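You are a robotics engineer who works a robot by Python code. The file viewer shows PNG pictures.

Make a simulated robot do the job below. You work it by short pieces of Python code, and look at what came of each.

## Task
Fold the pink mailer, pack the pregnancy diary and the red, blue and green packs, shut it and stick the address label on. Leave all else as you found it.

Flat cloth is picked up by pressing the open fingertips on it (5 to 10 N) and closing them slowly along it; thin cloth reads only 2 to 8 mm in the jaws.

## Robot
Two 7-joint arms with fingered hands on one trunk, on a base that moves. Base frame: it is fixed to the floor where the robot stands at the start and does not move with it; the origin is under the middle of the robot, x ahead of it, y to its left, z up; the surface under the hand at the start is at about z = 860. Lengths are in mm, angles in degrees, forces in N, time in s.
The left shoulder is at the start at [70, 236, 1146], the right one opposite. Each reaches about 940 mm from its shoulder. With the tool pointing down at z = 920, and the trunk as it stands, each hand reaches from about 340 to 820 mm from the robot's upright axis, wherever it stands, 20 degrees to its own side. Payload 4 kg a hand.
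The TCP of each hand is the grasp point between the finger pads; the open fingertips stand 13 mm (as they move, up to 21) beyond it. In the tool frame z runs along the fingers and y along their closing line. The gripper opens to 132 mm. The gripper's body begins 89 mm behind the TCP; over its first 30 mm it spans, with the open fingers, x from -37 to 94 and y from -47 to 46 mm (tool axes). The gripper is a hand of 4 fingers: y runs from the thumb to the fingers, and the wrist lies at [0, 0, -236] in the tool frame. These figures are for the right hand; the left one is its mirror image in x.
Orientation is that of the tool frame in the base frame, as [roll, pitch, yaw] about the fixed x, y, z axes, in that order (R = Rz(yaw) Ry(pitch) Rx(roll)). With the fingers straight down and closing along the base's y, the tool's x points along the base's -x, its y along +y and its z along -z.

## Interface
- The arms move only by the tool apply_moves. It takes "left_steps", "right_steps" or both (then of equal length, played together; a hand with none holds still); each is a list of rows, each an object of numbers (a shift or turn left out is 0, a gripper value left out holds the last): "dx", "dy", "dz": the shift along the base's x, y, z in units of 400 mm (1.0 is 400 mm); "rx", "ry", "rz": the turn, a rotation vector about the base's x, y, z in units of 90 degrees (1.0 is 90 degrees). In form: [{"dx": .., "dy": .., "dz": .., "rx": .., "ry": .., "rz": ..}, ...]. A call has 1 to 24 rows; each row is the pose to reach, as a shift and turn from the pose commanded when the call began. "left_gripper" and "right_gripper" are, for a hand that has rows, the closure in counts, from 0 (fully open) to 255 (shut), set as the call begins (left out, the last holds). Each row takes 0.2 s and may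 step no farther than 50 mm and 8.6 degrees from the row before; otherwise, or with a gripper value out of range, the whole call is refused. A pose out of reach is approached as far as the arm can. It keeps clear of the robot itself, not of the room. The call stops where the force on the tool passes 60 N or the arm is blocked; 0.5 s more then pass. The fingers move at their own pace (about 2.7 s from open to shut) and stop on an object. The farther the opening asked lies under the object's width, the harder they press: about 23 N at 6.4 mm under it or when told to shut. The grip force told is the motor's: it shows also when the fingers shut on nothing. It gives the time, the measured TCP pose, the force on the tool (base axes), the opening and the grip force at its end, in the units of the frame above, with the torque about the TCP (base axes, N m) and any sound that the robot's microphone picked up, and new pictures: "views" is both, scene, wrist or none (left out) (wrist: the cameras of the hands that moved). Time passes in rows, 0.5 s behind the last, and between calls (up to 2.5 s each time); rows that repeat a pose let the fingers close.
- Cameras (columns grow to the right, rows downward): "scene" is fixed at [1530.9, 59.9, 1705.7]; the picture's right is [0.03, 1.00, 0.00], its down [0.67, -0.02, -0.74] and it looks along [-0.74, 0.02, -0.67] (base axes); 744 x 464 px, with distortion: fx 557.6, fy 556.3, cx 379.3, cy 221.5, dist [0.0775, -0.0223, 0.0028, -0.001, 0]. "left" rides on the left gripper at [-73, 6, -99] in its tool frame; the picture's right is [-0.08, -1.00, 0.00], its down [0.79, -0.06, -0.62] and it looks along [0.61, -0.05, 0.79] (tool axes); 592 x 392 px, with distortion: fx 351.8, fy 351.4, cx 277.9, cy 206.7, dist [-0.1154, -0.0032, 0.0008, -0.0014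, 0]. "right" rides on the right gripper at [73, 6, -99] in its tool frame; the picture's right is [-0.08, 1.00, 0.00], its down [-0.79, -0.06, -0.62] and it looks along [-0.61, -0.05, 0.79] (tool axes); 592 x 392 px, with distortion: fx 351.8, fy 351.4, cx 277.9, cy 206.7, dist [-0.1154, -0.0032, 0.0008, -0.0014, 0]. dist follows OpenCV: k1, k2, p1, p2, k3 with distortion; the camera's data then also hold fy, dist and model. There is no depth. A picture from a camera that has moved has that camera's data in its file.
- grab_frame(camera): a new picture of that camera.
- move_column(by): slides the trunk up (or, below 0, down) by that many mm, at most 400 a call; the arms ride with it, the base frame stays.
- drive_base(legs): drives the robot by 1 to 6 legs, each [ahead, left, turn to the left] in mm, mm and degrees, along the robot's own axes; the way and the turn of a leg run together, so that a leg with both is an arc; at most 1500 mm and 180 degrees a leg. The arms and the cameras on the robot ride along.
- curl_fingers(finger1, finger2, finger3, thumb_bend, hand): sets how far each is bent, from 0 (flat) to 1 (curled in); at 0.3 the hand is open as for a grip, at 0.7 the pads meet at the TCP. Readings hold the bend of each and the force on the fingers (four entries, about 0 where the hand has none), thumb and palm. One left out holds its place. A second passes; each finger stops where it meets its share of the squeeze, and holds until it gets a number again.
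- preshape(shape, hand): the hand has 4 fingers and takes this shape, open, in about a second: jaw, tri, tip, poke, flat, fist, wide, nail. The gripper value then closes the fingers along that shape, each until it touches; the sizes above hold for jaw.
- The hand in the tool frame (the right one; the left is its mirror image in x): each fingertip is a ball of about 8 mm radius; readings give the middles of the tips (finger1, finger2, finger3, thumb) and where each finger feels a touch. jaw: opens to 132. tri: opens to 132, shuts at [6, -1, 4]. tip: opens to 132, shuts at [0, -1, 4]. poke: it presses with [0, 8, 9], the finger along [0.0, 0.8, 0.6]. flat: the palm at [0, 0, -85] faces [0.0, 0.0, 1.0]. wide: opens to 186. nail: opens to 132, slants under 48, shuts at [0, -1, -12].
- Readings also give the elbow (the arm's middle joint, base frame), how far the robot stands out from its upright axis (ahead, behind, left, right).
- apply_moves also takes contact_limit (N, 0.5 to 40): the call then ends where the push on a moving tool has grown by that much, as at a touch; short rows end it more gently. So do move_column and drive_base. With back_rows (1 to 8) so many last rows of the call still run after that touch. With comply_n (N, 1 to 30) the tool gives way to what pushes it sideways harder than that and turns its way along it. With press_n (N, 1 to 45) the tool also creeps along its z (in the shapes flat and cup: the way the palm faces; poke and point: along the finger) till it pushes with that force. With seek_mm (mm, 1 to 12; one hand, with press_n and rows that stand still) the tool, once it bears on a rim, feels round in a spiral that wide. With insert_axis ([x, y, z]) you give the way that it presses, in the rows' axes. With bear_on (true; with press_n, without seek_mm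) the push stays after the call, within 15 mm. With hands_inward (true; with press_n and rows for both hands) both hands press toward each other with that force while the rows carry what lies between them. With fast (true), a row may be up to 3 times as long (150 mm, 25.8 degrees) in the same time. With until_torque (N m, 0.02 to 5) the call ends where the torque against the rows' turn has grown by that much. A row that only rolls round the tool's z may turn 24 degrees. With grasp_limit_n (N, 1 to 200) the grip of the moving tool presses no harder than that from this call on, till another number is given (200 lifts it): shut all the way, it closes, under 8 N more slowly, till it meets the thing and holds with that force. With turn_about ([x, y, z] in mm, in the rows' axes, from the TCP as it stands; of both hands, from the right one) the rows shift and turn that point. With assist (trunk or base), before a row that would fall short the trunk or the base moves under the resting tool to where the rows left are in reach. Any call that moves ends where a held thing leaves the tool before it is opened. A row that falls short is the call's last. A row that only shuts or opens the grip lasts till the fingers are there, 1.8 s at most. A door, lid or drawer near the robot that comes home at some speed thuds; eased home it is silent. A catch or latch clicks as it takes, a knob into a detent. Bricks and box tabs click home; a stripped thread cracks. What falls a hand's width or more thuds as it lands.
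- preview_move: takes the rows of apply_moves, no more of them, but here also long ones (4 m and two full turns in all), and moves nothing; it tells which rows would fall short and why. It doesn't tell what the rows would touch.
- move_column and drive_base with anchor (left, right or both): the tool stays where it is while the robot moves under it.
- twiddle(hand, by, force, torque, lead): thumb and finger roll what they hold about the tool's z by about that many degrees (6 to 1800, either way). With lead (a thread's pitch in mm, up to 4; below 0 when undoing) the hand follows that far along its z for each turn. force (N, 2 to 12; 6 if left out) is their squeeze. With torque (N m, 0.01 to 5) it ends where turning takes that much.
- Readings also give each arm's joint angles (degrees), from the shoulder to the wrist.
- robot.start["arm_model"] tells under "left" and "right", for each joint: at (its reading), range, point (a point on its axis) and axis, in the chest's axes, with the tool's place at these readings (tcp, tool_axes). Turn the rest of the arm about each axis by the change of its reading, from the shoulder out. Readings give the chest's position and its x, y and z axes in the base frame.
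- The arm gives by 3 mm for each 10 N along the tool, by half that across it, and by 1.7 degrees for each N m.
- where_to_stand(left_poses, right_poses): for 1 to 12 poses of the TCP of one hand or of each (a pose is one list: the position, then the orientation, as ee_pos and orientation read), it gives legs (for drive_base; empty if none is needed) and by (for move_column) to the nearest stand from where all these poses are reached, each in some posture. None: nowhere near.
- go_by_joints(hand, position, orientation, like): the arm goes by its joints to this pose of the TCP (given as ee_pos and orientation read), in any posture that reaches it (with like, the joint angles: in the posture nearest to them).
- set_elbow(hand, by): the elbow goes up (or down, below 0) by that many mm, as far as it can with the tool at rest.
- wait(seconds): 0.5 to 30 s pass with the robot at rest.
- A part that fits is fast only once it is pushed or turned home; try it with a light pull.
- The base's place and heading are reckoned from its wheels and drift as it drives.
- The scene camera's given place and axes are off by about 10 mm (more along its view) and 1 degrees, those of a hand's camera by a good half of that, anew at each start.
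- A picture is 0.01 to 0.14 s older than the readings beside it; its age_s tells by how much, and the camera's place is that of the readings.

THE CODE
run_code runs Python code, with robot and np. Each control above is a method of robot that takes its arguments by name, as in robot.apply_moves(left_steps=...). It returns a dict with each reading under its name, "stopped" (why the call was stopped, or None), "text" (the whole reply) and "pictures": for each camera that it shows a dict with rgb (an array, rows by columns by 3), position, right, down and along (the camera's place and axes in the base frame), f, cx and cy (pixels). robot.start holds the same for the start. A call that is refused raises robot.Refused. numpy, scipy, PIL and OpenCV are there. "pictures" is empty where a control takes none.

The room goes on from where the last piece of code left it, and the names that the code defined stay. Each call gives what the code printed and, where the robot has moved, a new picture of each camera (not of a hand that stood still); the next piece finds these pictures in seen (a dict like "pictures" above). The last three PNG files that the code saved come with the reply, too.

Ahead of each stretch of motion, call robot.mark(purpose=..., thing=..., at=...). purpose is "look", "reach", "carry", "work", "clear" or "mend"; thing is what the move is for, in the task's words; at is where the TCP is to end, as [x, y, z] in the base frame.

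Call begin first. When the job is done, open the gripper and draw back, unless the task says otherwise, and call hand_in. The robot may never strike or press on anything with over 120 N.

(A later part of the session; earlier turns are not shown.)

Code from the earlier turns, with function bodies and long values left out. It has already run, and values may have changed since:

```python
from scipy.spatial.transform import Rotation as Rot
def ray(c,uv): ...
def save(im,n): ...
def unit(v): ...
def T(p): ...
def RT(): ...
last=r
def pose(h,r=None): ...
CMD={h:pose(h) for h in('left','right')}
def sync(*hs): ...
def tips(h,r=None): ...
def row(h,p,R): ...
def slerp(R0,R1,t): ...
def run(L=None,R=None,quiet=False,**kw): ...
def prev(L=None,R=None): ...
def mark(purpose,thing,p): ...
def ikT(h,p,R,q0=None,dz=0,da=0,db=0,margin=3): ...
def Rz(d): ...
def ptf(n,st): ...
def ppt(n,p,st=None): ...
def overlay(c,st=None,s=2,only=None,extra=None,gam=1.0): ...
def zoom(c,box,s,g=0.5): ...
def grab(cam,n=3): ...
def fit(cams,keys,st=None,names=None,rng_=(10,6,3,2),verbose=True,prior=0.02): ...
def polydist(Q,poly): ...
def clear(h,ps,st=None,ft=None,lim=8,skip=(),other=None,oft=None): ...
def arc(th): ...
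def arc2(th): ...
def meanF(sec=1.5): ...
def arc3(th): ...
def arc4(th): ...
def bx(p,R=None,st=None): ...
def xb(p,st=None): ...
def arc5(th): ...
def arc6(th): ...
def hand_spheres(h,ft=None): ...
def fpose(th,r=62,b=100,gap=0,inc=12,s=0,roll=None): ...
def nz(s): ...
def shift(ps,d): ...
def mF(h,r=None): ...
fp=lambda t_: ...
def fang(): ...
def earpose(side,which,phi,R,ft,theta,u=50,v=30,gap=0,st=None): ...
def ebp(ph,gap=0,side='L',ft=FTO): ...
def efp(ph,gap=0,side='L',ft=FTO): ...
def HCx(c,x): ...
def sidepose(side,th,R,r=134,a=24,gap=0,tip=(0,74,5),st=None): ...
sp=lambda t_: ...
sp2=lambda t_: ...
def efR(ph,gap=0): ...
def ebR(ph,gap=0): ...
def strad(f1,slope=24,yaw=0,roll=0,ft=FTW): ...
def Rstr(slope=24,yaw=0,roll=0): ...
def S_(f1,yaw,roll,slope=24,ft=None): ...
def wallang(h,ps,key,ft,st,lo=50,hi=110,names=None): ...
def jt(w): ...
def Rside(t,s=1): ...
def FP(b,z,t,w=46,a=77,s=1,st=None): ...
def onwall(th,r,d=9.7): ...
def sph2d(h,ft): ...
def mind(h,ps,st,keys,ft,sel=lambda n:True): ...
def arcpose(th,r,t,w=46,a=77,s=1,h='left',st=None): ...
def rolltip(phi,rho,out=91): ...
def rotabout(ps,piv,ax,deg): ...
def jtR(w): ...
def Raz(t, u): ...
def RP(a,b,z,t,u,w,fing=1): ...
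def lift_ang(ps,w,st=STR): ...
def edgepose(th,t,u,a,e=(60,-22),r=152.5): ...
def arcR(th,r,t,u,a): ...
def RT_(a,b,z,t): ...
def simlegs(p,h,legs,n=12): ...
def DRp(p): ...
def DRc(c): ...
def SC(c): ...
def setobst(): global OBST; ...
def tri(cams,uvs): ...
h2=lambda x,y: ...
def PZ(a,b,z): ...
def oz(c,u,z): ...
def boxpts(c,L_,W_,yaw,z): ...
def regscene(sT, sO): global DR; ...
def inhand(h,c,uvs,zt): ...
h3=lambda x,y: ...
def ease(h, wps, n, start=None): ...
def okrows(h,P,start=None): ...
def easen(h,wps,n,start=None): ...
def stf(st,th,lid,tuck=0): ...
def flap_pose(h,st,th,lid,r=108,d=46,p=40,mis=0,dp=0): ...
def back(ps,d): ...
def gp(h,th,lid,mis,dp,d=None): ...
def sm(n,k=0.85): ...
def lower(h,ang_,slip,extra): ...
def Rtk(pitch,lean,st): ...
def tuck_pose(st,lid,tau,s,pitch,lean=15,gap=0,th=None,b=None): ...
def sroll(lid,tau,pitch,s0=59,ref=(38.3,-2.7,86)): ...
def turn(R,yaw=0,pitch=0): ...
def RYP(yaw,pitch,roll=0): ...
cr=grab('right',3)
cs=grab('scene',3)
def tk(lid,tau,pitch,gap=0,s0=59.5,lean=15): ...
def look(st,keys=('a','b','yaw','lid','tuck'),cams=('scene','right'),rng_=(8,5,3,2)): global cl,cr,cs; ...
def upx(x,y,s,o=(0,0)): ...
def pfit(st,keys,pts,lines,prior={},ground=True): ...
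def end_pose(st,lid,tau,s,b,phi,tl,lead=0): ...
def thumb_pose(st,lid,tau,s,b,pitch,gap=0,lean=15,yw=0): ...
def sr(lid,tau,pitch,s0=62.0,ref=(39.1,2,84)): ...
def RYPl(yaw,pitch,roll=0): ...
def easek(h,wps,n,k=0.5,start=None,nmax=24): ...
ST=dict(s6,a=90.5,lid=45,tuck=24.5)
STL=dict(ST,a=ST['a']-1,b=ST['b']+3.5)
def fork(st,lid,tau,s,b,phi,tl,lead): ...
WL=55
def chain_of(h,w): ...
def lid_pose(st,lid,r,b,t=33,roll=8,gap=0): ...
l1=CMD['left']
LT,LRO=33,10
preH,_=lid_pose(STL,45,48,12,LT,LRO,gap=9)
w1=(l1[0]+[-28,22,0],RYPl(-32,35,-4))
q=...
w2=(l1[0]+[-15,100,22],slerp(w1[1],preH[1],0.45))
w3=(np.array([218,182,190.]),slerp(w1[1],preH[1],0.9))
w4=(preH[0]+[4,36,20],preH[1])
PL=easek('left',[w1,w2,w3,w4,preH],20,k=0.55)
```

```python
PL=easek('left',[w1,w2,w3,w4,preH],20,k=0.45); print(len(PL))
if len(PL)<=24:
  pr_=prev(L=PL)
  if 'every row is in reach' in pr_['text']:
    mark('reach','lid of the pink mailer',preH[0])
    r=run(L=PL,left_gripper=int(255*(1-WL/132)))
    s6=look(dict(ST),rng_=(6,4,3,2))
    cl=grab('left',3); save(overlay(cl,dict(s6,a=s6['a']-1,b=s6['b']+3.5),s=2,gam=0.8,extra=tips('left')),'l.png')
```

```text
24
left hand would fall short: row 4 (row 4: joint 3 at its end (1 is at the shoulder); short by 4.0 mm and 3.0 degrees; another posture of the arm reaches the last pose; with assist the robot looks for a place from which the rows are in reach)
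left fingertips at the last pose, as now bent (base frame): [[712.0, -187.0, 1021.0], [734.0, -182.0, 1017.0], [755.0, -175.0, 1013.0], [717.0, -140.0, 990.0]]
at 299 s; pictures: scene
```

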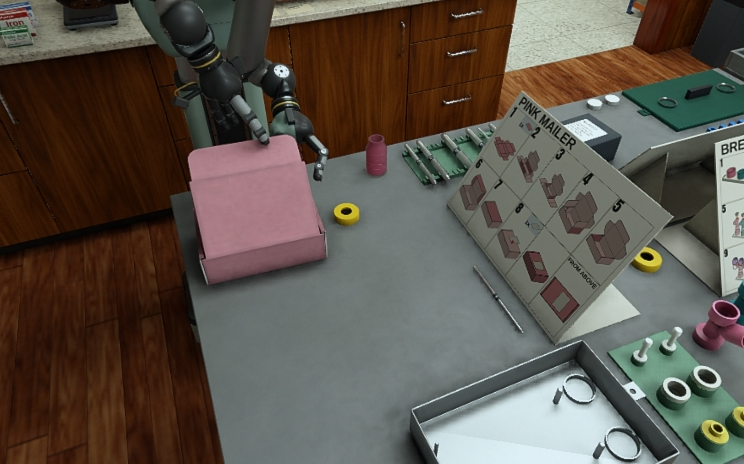

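```python
best=None
for d1,yw,pt in [([-22,22,-2],-34,35),([-20,26,-2],-34,38),([-16,22,-3],-30,34),([-24,28,-2],-38,37)]:
    w0=(l1[0]+np.array(d1)*[0.15,0.45,0.5],RYPl(-5+(yw+5)*0.5,28+(pt-28)*0.5,-2))
    w1=(l1[0]+d1,RYPl(yw,pt,-4))
    w2=(l1[0]+[-18,95,20],slerp(w1[1],preH[1],0.4)); w3=(np.array([218,182,190.]),slerp(w1[1],preH[1],0.9))
    P_=easek('left',[w0,w1,w2,w3,w4,preH],20,k=0.42)
    c_=[(i,c_) for i,c_ in enumerate(clear('left',b_,STL,jt(55),lim=8,other=CMD['right'],oft=last['right_fingertips']) for b_ in P_) if c_]
    t_=robot.preview_move(left_steps=[row('left',*x) for x in P_[:24]])['text'].split('\n')[0]
    print(d1,yw,pt,len(P_),c_,t_[:150])
    if best is None and 'every row' in t_ and len(P_)<=24: best=P_
```

```text
[-22, 22, -2] -34 35 22 [(0, 'lid/f3.tip:7.5 tuck/f3:7.8'), (1, 'tuck/f3:7.4')] every row is in reach
[-20, 26, -2] -34 38 22 [(0, 'tuck/f3:7.3 lid/f3.tip:7.4'), (1, 'tuck/f3:6.4'), (2, 'tuck/f3:6.2'), (3, 'tuck/f3:7.1'), (6, 'dfL/f3.tip:7.1')] every row is in reach
[-16, 22, -3] -30 34 22 [(0, 'lid/f3.tip:7.5 tuck/f3:7.8'), (1, 'tuck/f3:7.5'), (5, 'dfL/f2.tip:6.6 dfL/f3.tip:7.7'), (6, 'dfL/f3.tip:3.4')] every row is in reach
[-24, 28, -2] -38 37 22 [(0, 'lid/f3.tip:7.6 tuck/f3:7.7'), (1, 'tuck/f3:7.2'), (2, 'tuck/f3:7.5')] every row is in reach
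at 299 s; pictures: scene
```

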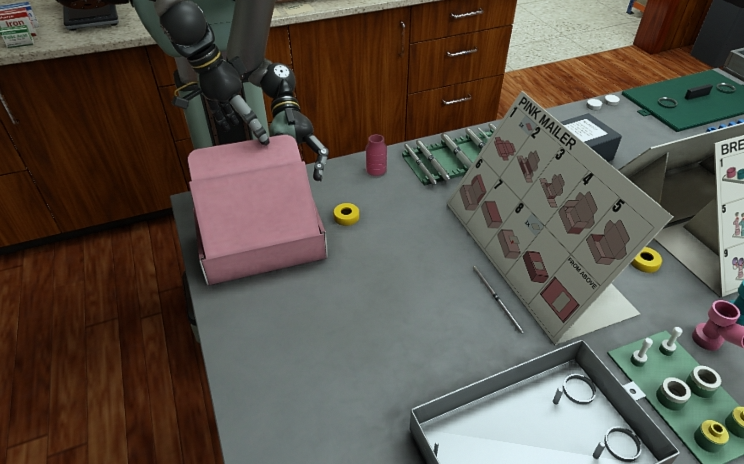

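```python
d1,yw,pt=[-22,22,-2],-34,35
w0=(l1[0]+np.array(d1)*[0.15,0.45,0.5],RYPl(-5+(yw+5)*0.5,28+(pt-28)*0.5,-2)); w1=(l1[0]+d1,RYPl(yw,pt,-4))
w2=(l1[0]+[-18,95,20],slerp(w1[1],preH[1],0.4)); w3=(np.array([218,182,190.]),slerp(w1[1],preH[1],0.9))
PL=easek('left',[w0,w1,w2,w3,w4,preH],24,k=0.58); print(len(PL))
if len(PL)>24 or 'every row' not in prev(L=PL)['text']: PL=best
mark('reach','lid of the pink mailer',preH[0])
r=run(L=PL,left_gripper=int(255*(1-WL/132)))
s6=look(dict(ST),rng_=(6,4,3,2))
cl=grab('left',3); save(overlay(cl,dict(s6,a=s6['a']-1,b=s6['b']+3.5),s=2,gam=0.8,extra=tips('left')),'l.png')
```

```text
26
t=306.6 stopped: None {'right_touch': [None, None, None, [0.1, -64.6, 10.7]], "left joints allow a turn about the tool's z of": [270.0, -130.0]}
  L p [231.  -10.  147.2] z [-0.2, -0.53, -0.83] y [0.03, -0.85, 0.53] F [ 0.2 -0.9  0.2] w 54.7 g 0.1 ff [0.1, 0.1, 0.0, 0.1, 0.0, 0.0] q [94, 16, -99, 64, -63, 35, 58]
  R p [ 37.4  43.5 209. ] z [0.11, 0.3, -0.95] y [-0.95, -0.25, -0.19] F [0.4 0.1 1.4] w 119.8 g 0.0 ff [0.0, 0.0, 0.0, 0.0, 1.3, 0.0] q [127, 24, -114, 127, -46, 13, -3]
{'a': 91.1, 'b': 16.9, 'yaw': -5.2, 'lid': 45.0, 'tuck': 25.1} n 282 med 0.28
thumb on tuck [58.4 45.7 -9. ]
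at 307 s; pictures: scene, left, s.png, r.png, l.png
```

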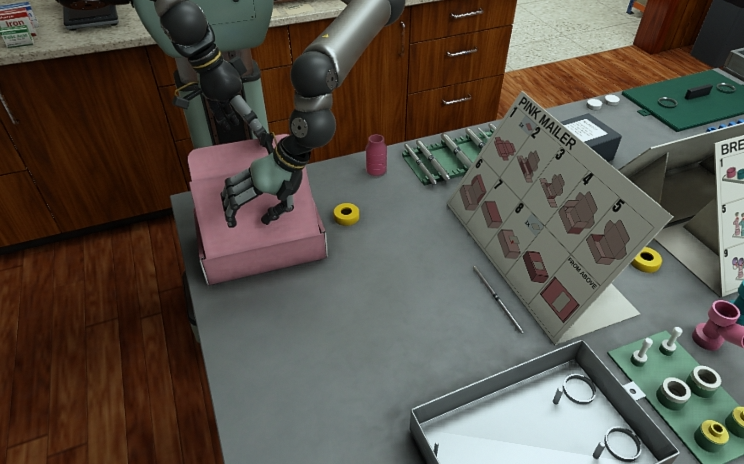

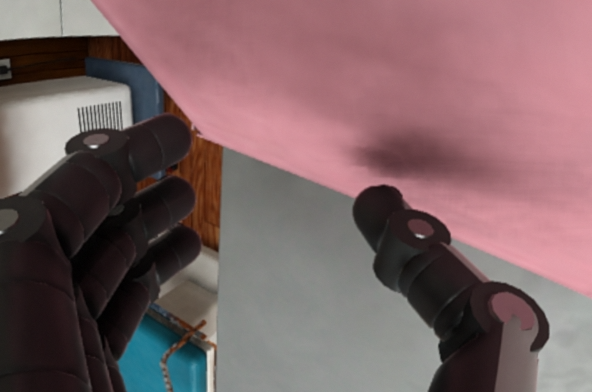

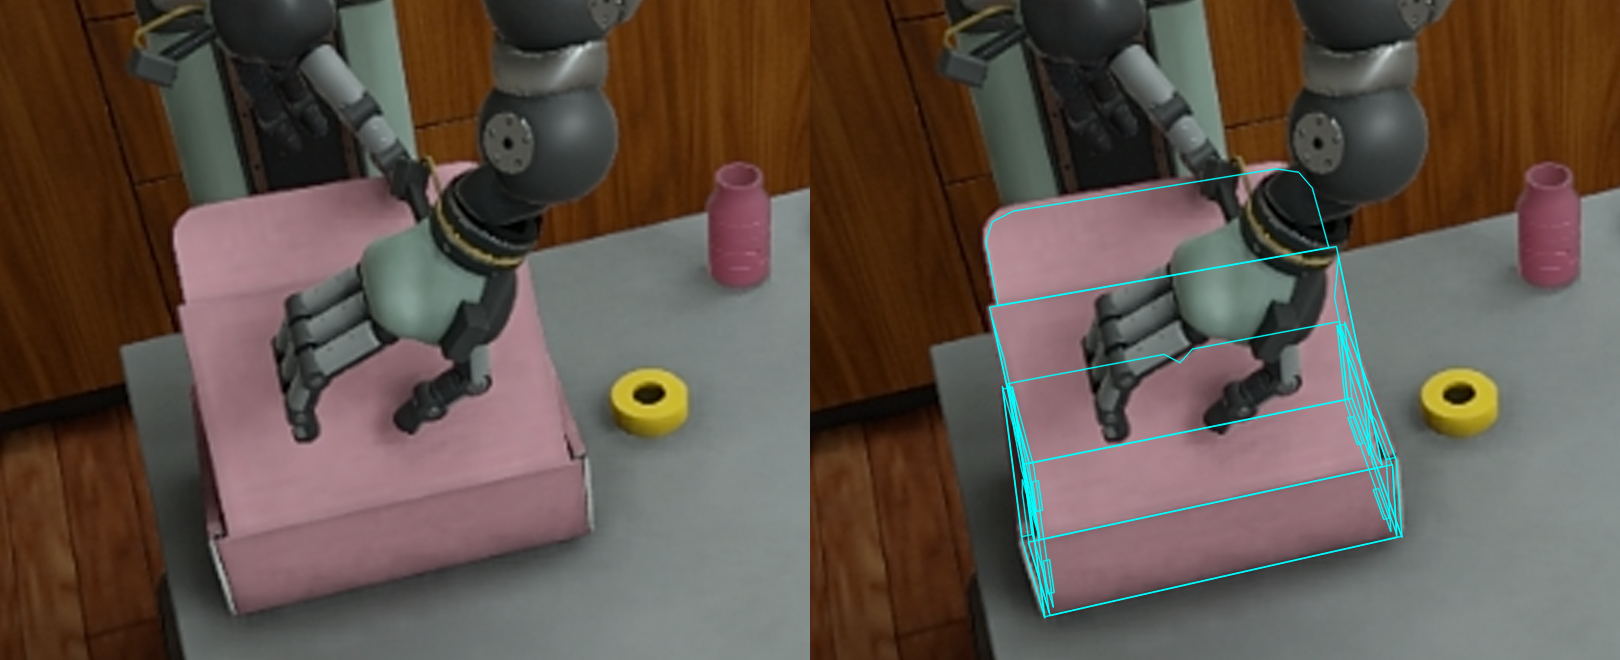

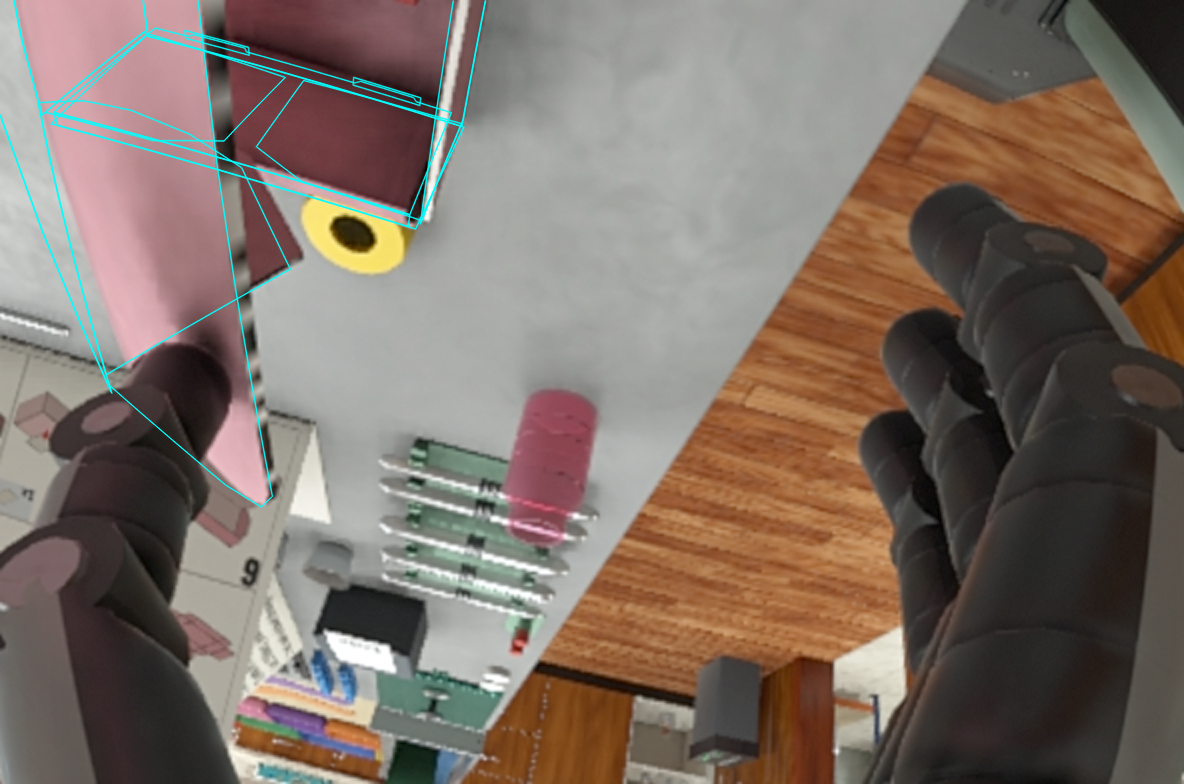

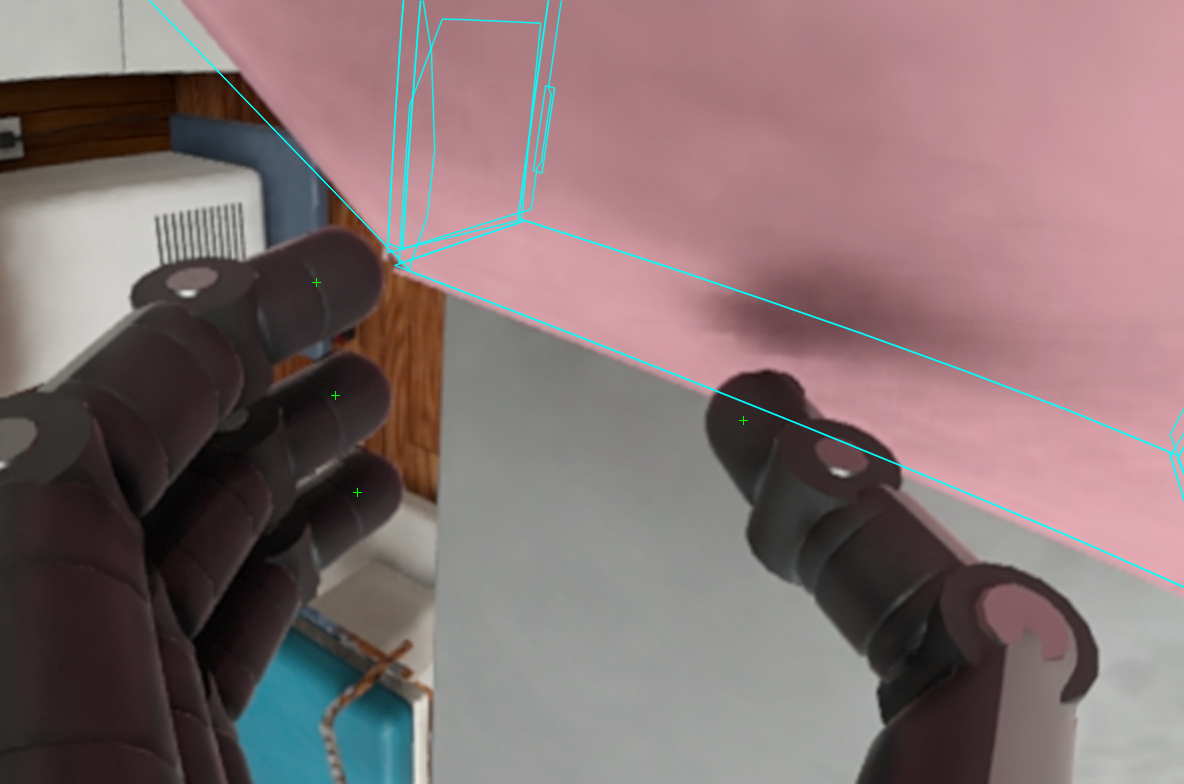

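```python
ST=dict(s6,a=90,lid=46.3,tuck=21); STL=dict(ST,a=ST['a']-0.5,b=ST['b']+4.5)
sync('left'); p,R=CMD['left']; R_,t=ptf('lid',STL); nl=R_[:,2]
print('thumb in lid frame',((tips('left')[3]-t)@R_-[227.5,0,0]).round(1))
mark('work','lid of the pink mailer',p+nl*10)
r=run(L=[(p+nl*d,R) for d in (5,8,10,12,14)],contact_limit=3)
print('thumb in lid frame',((tips('left')[3]-t)@R_-[227.5,0,0]).round(1),r.get('left_touch'))
```

```text
thumb in lid frame [ 47.6  10.2 -19.3]
t=307.9 stopped: stopped in row 4 (left hand): the force on the tool changed by as much as was asked; the commanded pose now lies on the row's line, as far along as the tool got {'right_touch': [None, None, None, [-0.3, -63.5, 11.5]], "left joints allow a turn about the tool's z of": [270.0, -120.0], 'stopped in row 4 (left hand)': "the force on the tool changed by as much as was asked; the commanded pose now lies on the row's line, as far along as the tool got"}
  L p [224.4  -7.5 142.4] z [-0.19, -0.53, -0.83] y [0.03, -0.85, 0.53] F [ 0.6  0.4 -0.7] w 55.0 g 0.0 ff [0.0, 0.0, 0.0, 0.0, 0.1, 0.0] q [94, 17, -98, 67, -63, 34, 59]
  R p [ 37.1  43.5 208.9] z [0.1, 0.3, -0.95] y [-0.95, -0.25, -0.18] F [-0.  -0.3  0.5] w 120.9 g 0.1 ff [0.0, 0.0, 0.0, 0.0, 0.5, 0.0] q [127, 24, -114, 127, -46, 13, -3]
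thumb in lid frame [ 48.8  12.  -11. ] None
at 308 s; pictures: scene, left
```

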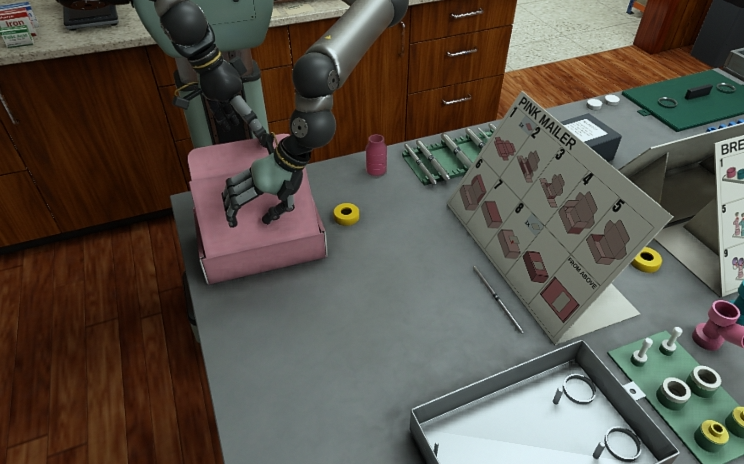

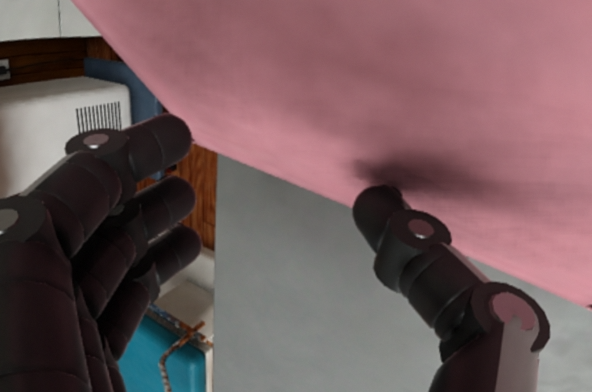

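```python
WO=90
C_,r_=chain_of('right',WO); TJ,TT=C_[-3],C_[-1]; LD=unit(TT-TJ); LN=np.array([0,-LD[2],LD[1]]); print(TJ,TT,LD,LN)
def ramp_pose(st,lid,tau,b,pitch,gap=0,along=7,lean=10):
    s2=dict(st); s2.update(lid=lid,tuck=tau); e=ppt('tuck',np.array([[444.5,b,-0.7]]),s2)[0]; R=Rtk(pitch,lean,st)
    return (e-R@(TT-LD*along+LN*(10.3+gap)),R),s2
sync('right'); p,R=CMD['right']
hv,s2=ramp_pose(ST,45.5,18,8,100,gap=9)
R_,t=ptf('tuck',ST)
wp=[(p-R_[:,2]*10+R_[:,0]*3,R),(hv[0]+[0,10,16],slerp(R,hv[1],0.7)),hv]
P=easek('right',wp,9,k=0.8); print(len(P),p)
for i,b_ in enumerate(P):
    for w in (max(WO,120-49*0.2*max(0,i-1)),max(WO,120-69*0.2*(i+1))):
        print(i,b_[0].round(0),round(w),clear('right',b_,s2,jtR(w),lim=14,other=CMD['left'],oft=last['left_fingertips']))
for tau in (18,50,88):
    ps,s2=ramp_pose(ST,46,tau,8,100); q,ep,er,pp_=ikT('right',*ps); print(tau,ps[0].round(0),np.round(q).astype(int),round(ep),pp_[5].round(0),clear('right',ps,s2,jtR(WO),lim=20,other=CMD['left'],oft=last['left_fingertips']))
pr_=prev(R=P)
```

```text
[  0.  -63.  -11.6] [  0. -54.   4.] [0.  0.5 0.9] [ 0.  -0.9  0.5]
9 [ 37.1  43.5 208.9]
0 [ 38.  43. 213.] 120 tuck/thumb.tip:-4.1 tuck/thumb:3.3
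0 [ 38.  43. 213.] 106 tuck/thumb.tip:-8.3 tuck/thumb:-0.3
1 [ 38.  43. 220.] 120 tuck/thumb.tip:1.9 tuck/thumb:9.2
1 [ 38.  43. 220.] 92 tuck/thumb.tip:-4.9 tuck/thumb:2.8
2 [ 34.  42. 228.] 110 tuck/thumb.tip:1.8 tuck/thumb:10.1
2 [ 34.  42. 228.] 90 tuck/thumb.tip:1.2 tuck/thumb:7.5
3 [ 28.  41. 239.] 100 tuck/thumb.tip:7.4
3 [ 28.  41. 239.] 90 tuck/thumb.tip:9.1
4 [ 22.  39. 250.] 91 
4 [ 22.  39. 250.] 90 
5 [ 18.  36. 254.] 90 
5 [ 18.  36. 254.] 90 
6 [ 18.  31. 247.] 90 tuck/thumb.tip:13.6
6 [ 18.  31. 247.] 90 tuck/thumb.tip:13.6
7 [ 18.  29. 243.] 90 tuck/thumb:10.2 tuck/thumb.tip:10.8
7 [ 18.  29. 243.] 90 tuck/thumb:10.2 tuck/thumb.tip:10.8
8 [ 18.  28. 241.] 90 tuck/thumb:8.5 tuck/thumb.tip:9.9
8 [ 18.  28. 241.] 90 tuck/thumb:8.5 tuck/thumb.tip:9.9
18 [ 24.  28. 234.] [ 128   20 -113  115  -53   36   12] 0 [ 61. -16. 463.] tuck/thumb:-0.3 tuck/thumb.tip:1.7
50 [ 15.  29. 198.] [ 124   19 -114  117  -51   31   13] 0 [ 52. -15. 427.] tuck/thumb:-0.0 tuck/thumb.tip:2.1
88 [ 31.  28. 157.] [ 120   18 -118  114  -50   27   10] 0 [ 68. -16. 386.] tuck/thumb:0.1 tuck/thumb.tip:2.5
every row is in reach
right fingertips at the last pose, as now bent (base frame): [[456.0, -243.0, 1104.0], [450.0, -221.0, 1108.0], [444.0, -199.0, 1112.0], [580.0, -180.0, 1086.0]]
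at 308 s; pictures: scene
```

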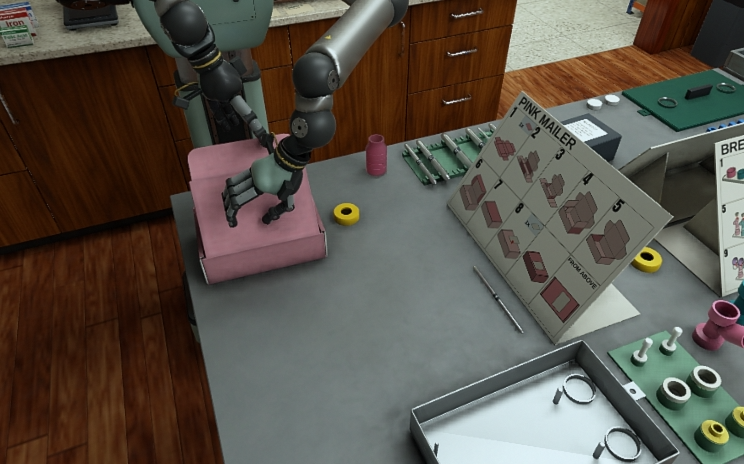

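```python
wp=[(p-R_[:,2]*16+R_[:,0]*2,R),(hv[0]+[0,8,16],slerp(R,hv[1],0.7)),hv]
P=easek('right',wp,8,k=0.55)
mark('reach','tuck flap of the pink mailer',hv[0])
r=run(R=P,right_gripper=int(255*(1-WO/186)))
print(r['right_fingertips'],r.get('left_touch'))
s6=look(dict(ST,lid=45.5,tuck=18),rng_=(8,5,3,2))
```

```text
t=309.9 stopped: None {'left_touch': [None, None, None, [-6.1, -41.4, 14.1]], "right joints allow a turn about the tool's z of": [160.0, -200.0]}
  L p [224.7  -7.4 142.8] z [-0.19, -0.53, -0.83] y [0.02, -0.85, 0.53] F [ 1.3 -0.5  1.6] w 54.8 g 0.2 ff [0.0, 0.0, 0.1, 0.0, 1.7, 0.0] q [94, 17, -98, 67, -63, 34, 59]
  R p [ 18.3  27.7 242.2] z [-0.16, 0.19, -0.97] y [-0.98, 0.06, 0.17] F [ 1.   0.1 -0.2] w 90.3 g 0.0 ff [0.1, 0.0, 0.1, 0.0, 0.0, 0.0] q [128, 21, -111, 116, -55, 37, 13]
[[22.6, 53.0, 5.3], [0.0, 53.0, 5.1], [-23.1, 53.4, 4.6], [0.3, -55.5, 3.9]] [None, None, None, [-6.1, -41.4, 14.1]]
{'a': 88.9, 'b': 16.9, 'yaw': -4.9, 'lid': 45.0, 'tuck': 15.3} n 311 med 0.34
thumb on tuck [85.6  6.6  6.7]
at 310 s; pictures: scene, right, s.png, r.png
```

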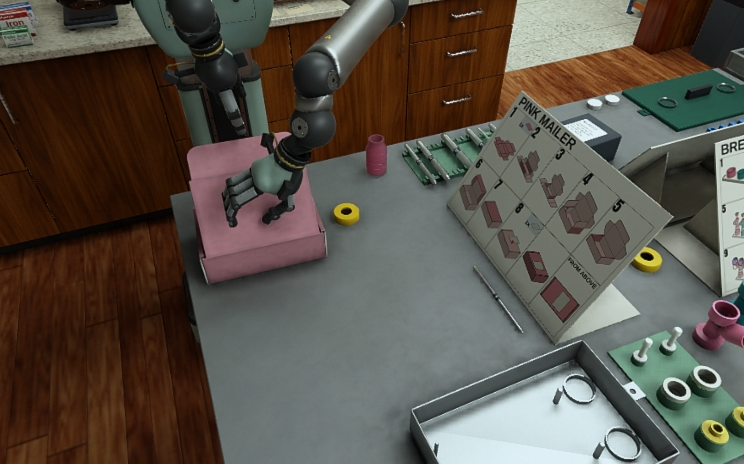

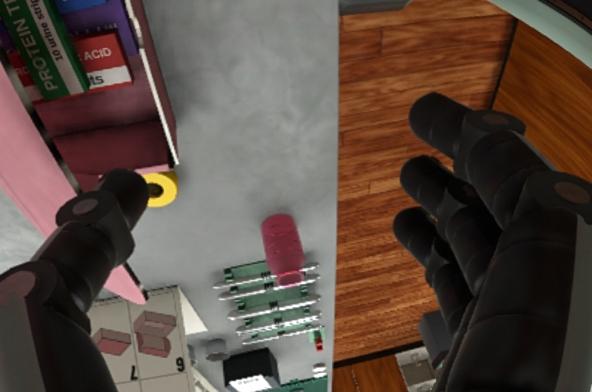

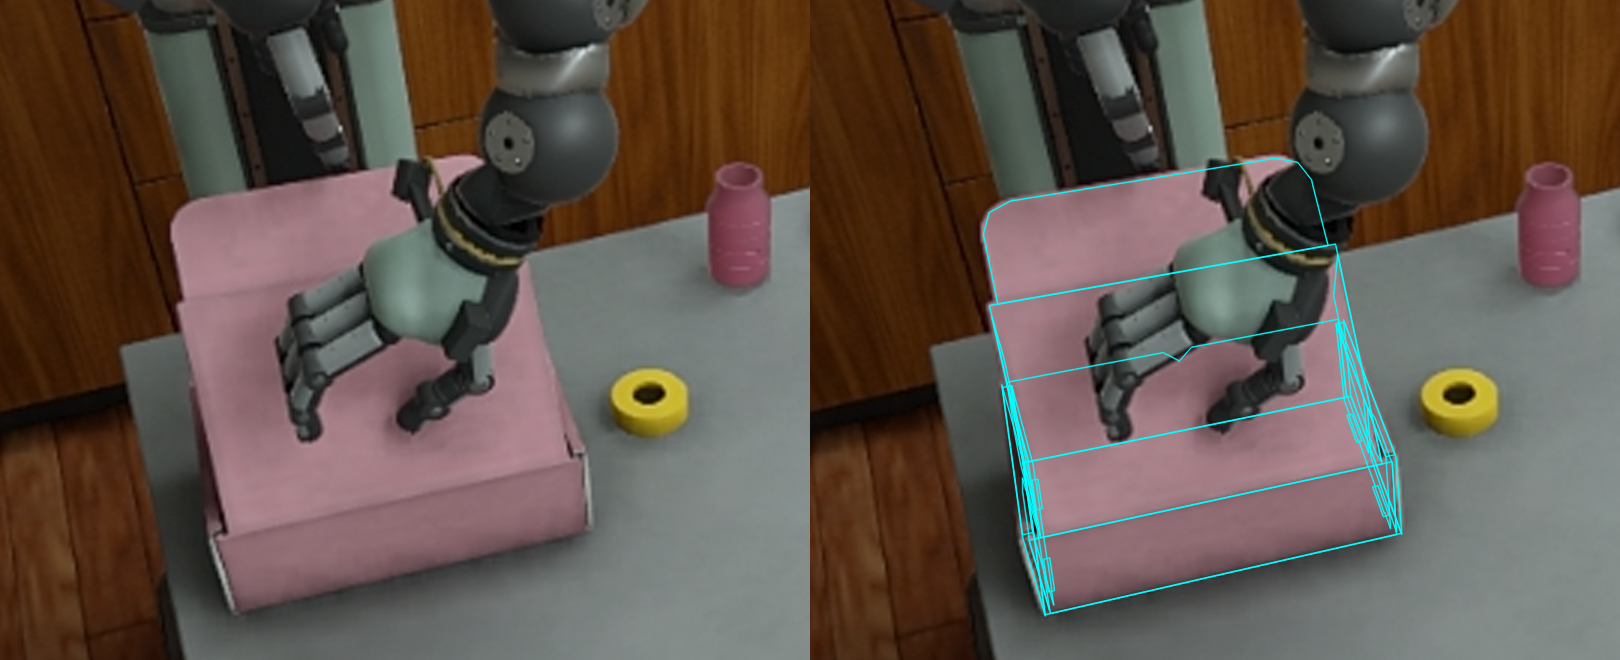

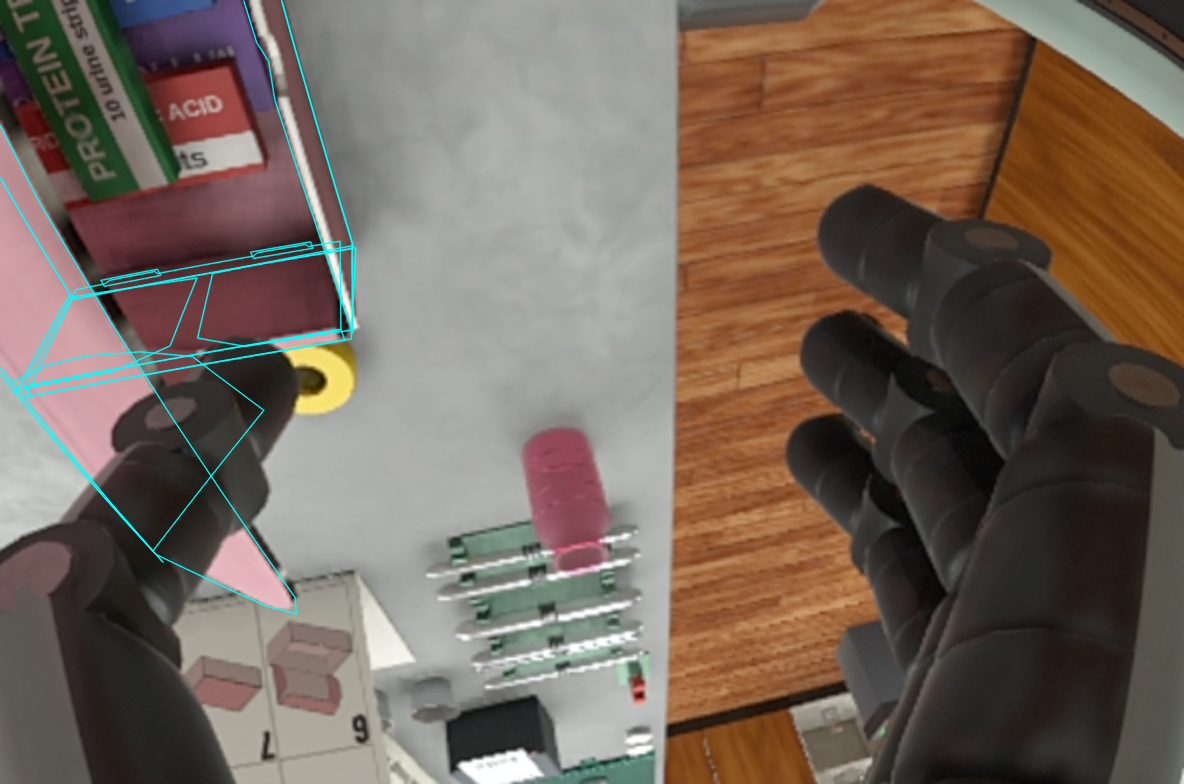

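```python
ST=dict(s6,front=86.5); STL=dict(ST,a=ST['a']-0.5,b=ST['b']+4.5)
TT=np.array([0,-55.5,3.9]); sync('right')
wp=[ramp_pose(ST,45.3,t_,8,100,gap=g_)[0] for t_,g_ in [(15.3,0),(24,-2),(33,-2.5),(42,-2.5),(52,-2.5),(62,-2.5)]]
P=ease('right',wp,11)
mark('work','tuck flap of the pink mailer',P[-1][0])
r=run(R=P); print(P[-1][0],r['right_fingertips'],r.get('right_touch'),r.get('left_touch'))
s6=look(dict(ST,tuck=58),rng_=(10,6,4,3,2))
```

```text
t=312.6 stopped: None {'left_touch': [None, None, None, [-6.3, -40.9, 13.6]], 'right_touch': [None, None, None, [1.1, -71.4, -46.0]], "right joints allow a turn about the tool's z of": [160.0, -190.0]}
  L p [226.4  -7.8 143.9] z [-0.19, -0.53, -0.83] y [0.02, -0.85, 0.53] F [6.6 0.4 2.3] w 55.2 g 0.0 ff [0.1, 0.0, 0.0, 0.0, 6.5, 0.0] q [94, 16, -99, 66, -63, 34, 58]
  R p [ 14.7  29.2 186.1] z [-0.13, 0.18, -0.97] y [-0.99, 0.06, 0.15] F [-8.8 -1.   7.5] w 90.0 g 0.0 ff [0.0, 0.0, 0.1, 0.0, 11.6, 0.0] q [123, 20, -114, 119, -52, 28, 13]
[ 17.2  28.8 184.8] [[22.6, 53.0, 5.3], [0.0, 53.0, 5.1], [-23.5, 53.2, 5.9], [-0.3, -53.5, 3.4]] [None, None, None, [1.1, -71.4, -46.0]] [None, None, None, [-6.3, -40.9, 13.6]]
{'a': 89.2, 'b': 17.3, 'yaw': -5.2, 'lid': 44.9, 'tuck': 65.9} n 274 med 0.38
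thumb on tuck [ 81.5   7.5 -12. ]
at 313 s; pictures: scene, right, s.png, r.png
```

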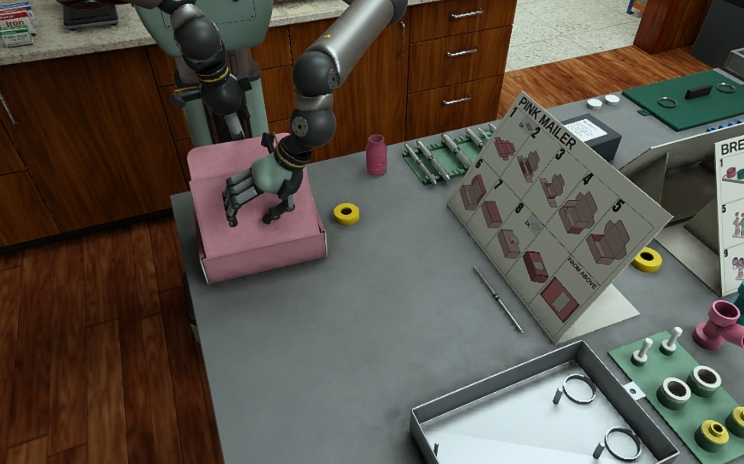

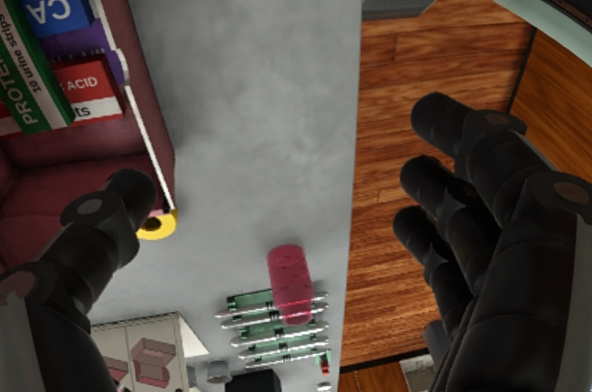

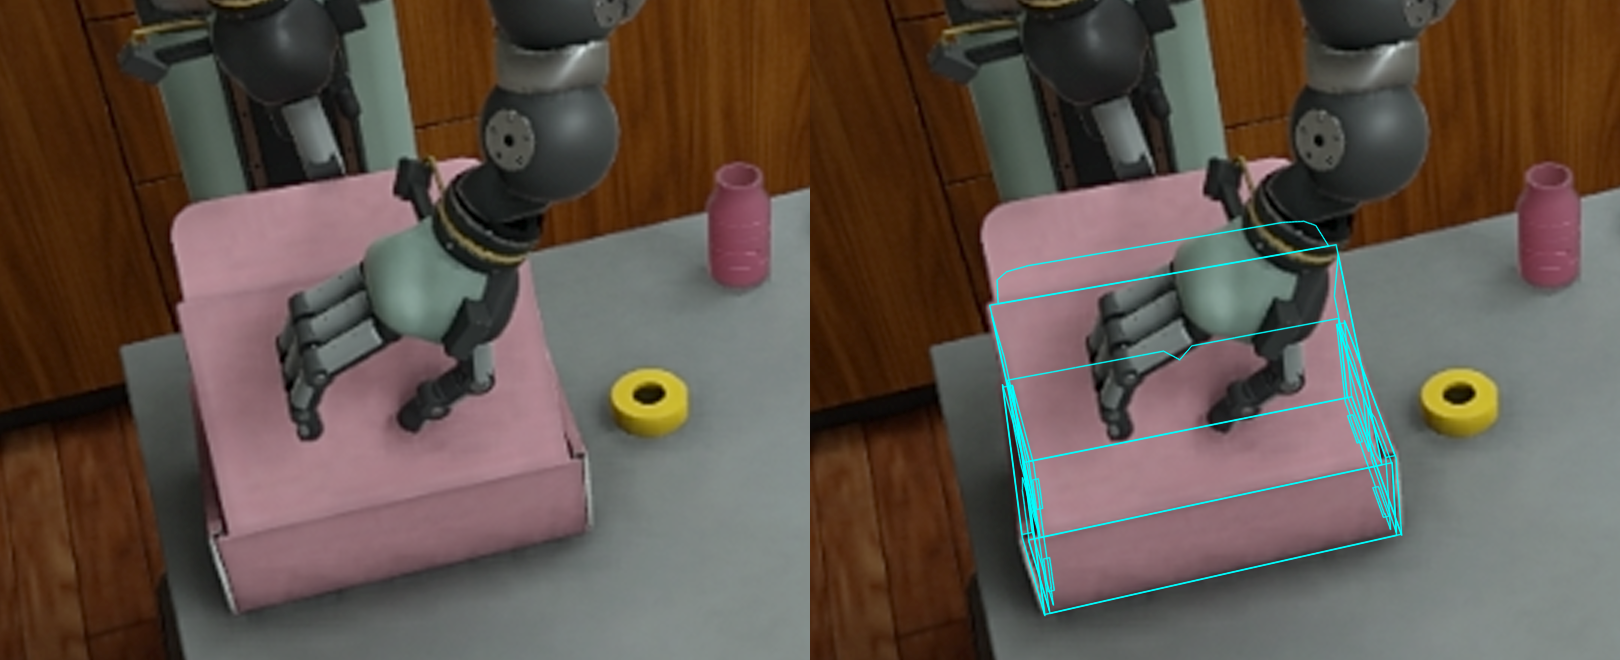

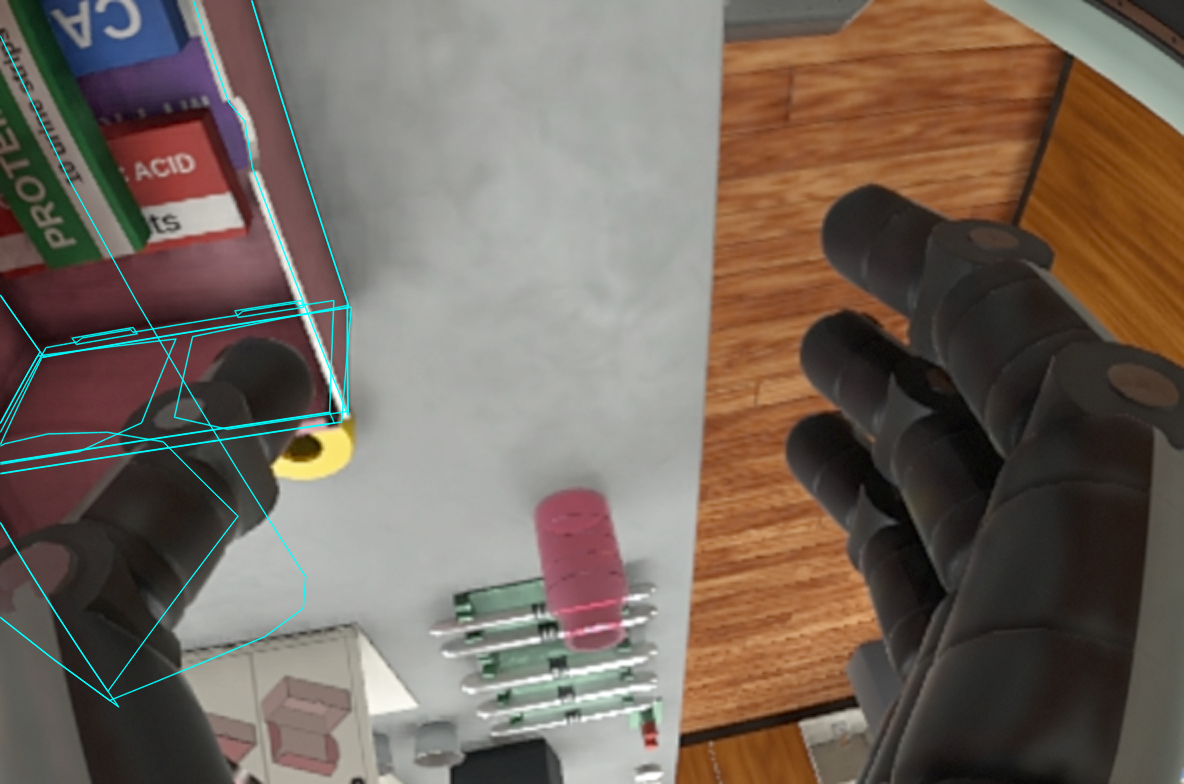

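```python
def intool(h,c,u,x):
    p,R=pose(h); o=(T(c['position'])-p)@R; d=(RT().T@ray(c,h2(*u))[0])@R; return (o+d*(x-o[0])/d[0]).round(1)
print([intool('right',cr,u,x) for u,x in [((183,412),10),((33,572),12),((262,385),0)]])
C_,r_=chain_of('right',90); print(C_.round(1),r_)
s6=fit([cs],['a','b','yaw','lid','tuck'],dict(ST,tuck=19),names=['back','lid','tuck','outL','outR'],rng_=(5,3,2))
e=pose('right')[0]+pose('right')[1]@np.array([1.1,-71.4,-46.0]); print(e,ppt('tuck',np.array([[444.5,0,-1.]]),s6))
save(zoom(cr,(0,140,200,392),5,0.45),'r.png')
```

```text
[array([ 10. , -55.9, -16.1]), array([ 12. , -60.7, -50.5]), array([  0. , -53.4,   4.8])]
[[  0.  -30.  -90. ]
 [  0.  -36.6 -80.9]
 [  0.  -43.1 -71.8]
 [  0.  -49.7 -62.8]
 [  0.  -56.2 -53.7]
 [  0.  -62.8 -44.6]
 [  0.  -62.8 -33.6]
 [  0.  -62.9 -22.6]
 [  0.  -63.  -11.6]
 [  0.  -58.5  -3.8]
 [  0.  -54.    4. ]] [12.5 12.4 12.3 12.2 12.1 12.  11.5 11.  10.5 10.   9.5]
{'a': 89.3, 'b': 16.1, 'yaw': -4.7, 'lid': 38.5, 'tuck': 20.7} n 226 med 0.26
[ 91.2  15.4 220.3] [[105.4  14.8 237.1]]
at 313 s; pictures: r.png
```

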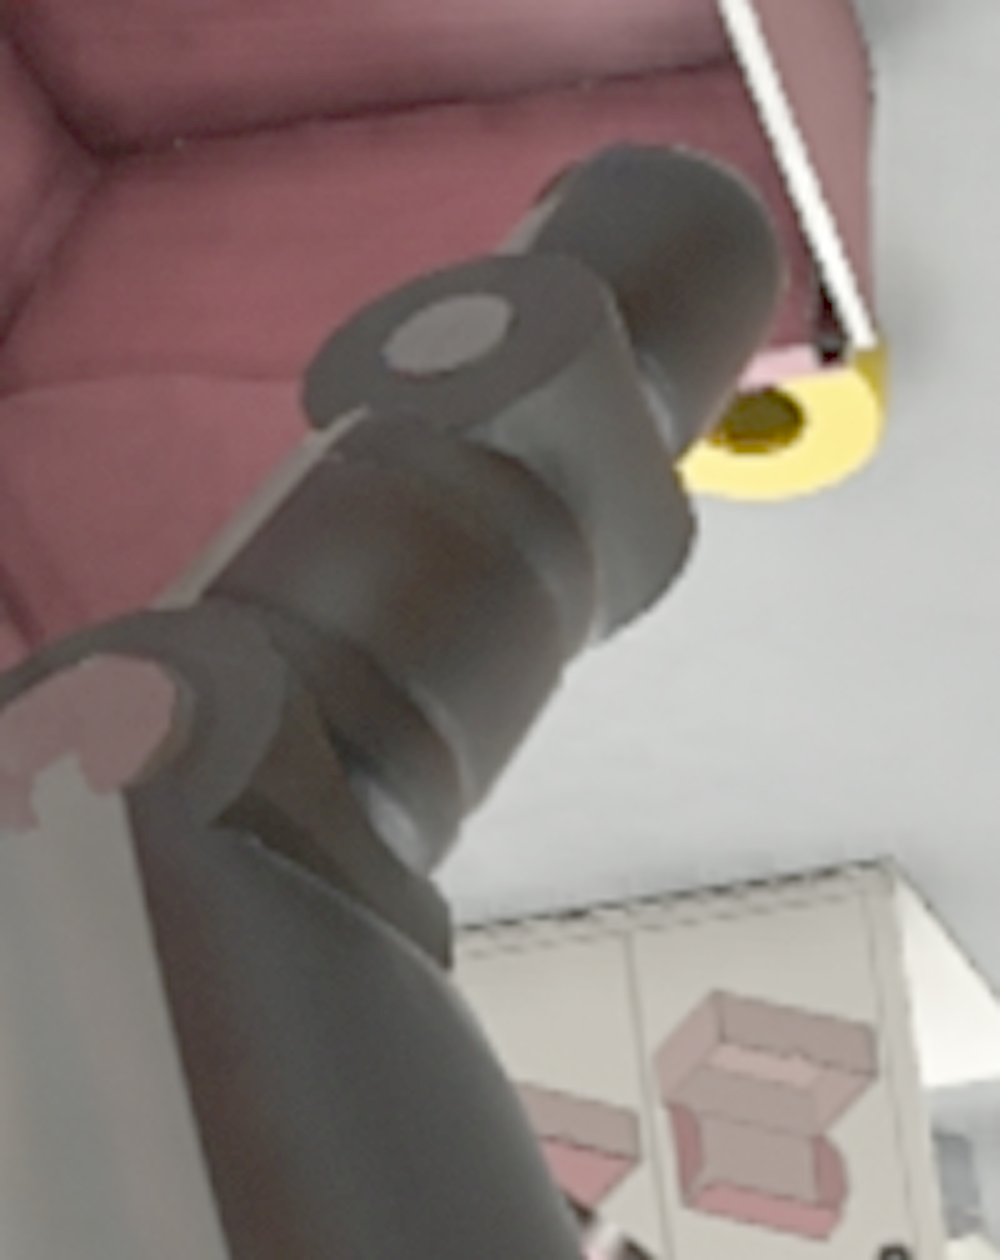

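```python
for w,a_,b_,c_ in [(0,(396,392),(196,516),(484,364)),(26,(326,404),(124,532),(420,380)),(34,(306,404),(110,536),(404,378)),(90,(183,412),(33,572),(262,385)),(120,(108,416),(36,572),(182,392))]:
    Jd,Jm,Tp=intool('right',cr,a_,10),intool('right',cr,b_,12),intool('right',cr,c_,0)
    print(w,Jm,Jd,Tp,'distal',np.degrees(np.arctan2(*(Tp-Jd)[1:])).round(0),np.linalg.norm((Tp-Jd)[1:]).round(1),'mid',np.degrees(np.arctan2(*(Jd-Jm)[1:])).round(0),np.linalg.norm((Jd-Jm)[1:]).round(1))
cl=grab('left',1)
Jd,Jm,Tp=intool('left',cl,(841,456),-10),intool('left',cl,(1018,615),-12),intool('left',cl,(757,415),0); print(55,Jm,Jd,Tp,np.degrees(np.arctan2(*(Tp-Jd)[1:])).round(0),np.degrees(np.arctan2(*(Jd-Jm)[1:])).round(0))
```

```text
0 [ 12.  -41.7 -41.5] [ 10.  -21.2 -14.5] [  0.  -11.    6.9] distal 25.0 23.7 mid 37.0 33.9
26 [ 12.  -50.8 -43.9] [ 10.  -31.8 -16.5] [  0.  -22.4   3. ] distal 26.0 21.6 mid 35.0 33.3
34 [ 12.  -52.5 -44.6] [ 10.  -35.1 -16.1] [  0.  -25.6   4. ] distal 25.0 22.2 mid 31.0 33.4
90 [ 12.  -60.7 -50.5] [ 10.  -55.9 -16.1] [  0.  -53.4   4.8] distal 7.0 21.0 mid 8.0 34.7
120 [ 12.  -60.3 -50.4] [ 10.  -69.8 -15.9] [  0.  -69.9   4.3] distal -0.0 20.2 mid -15.0 35.8
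55 [-12.  -57.2 -47.3] [-10.  -44.4 -16.9] [  0.  -38.8   5.1] 14.0 23.0
at 313 s; pictures: none, as the robot has not moved
```

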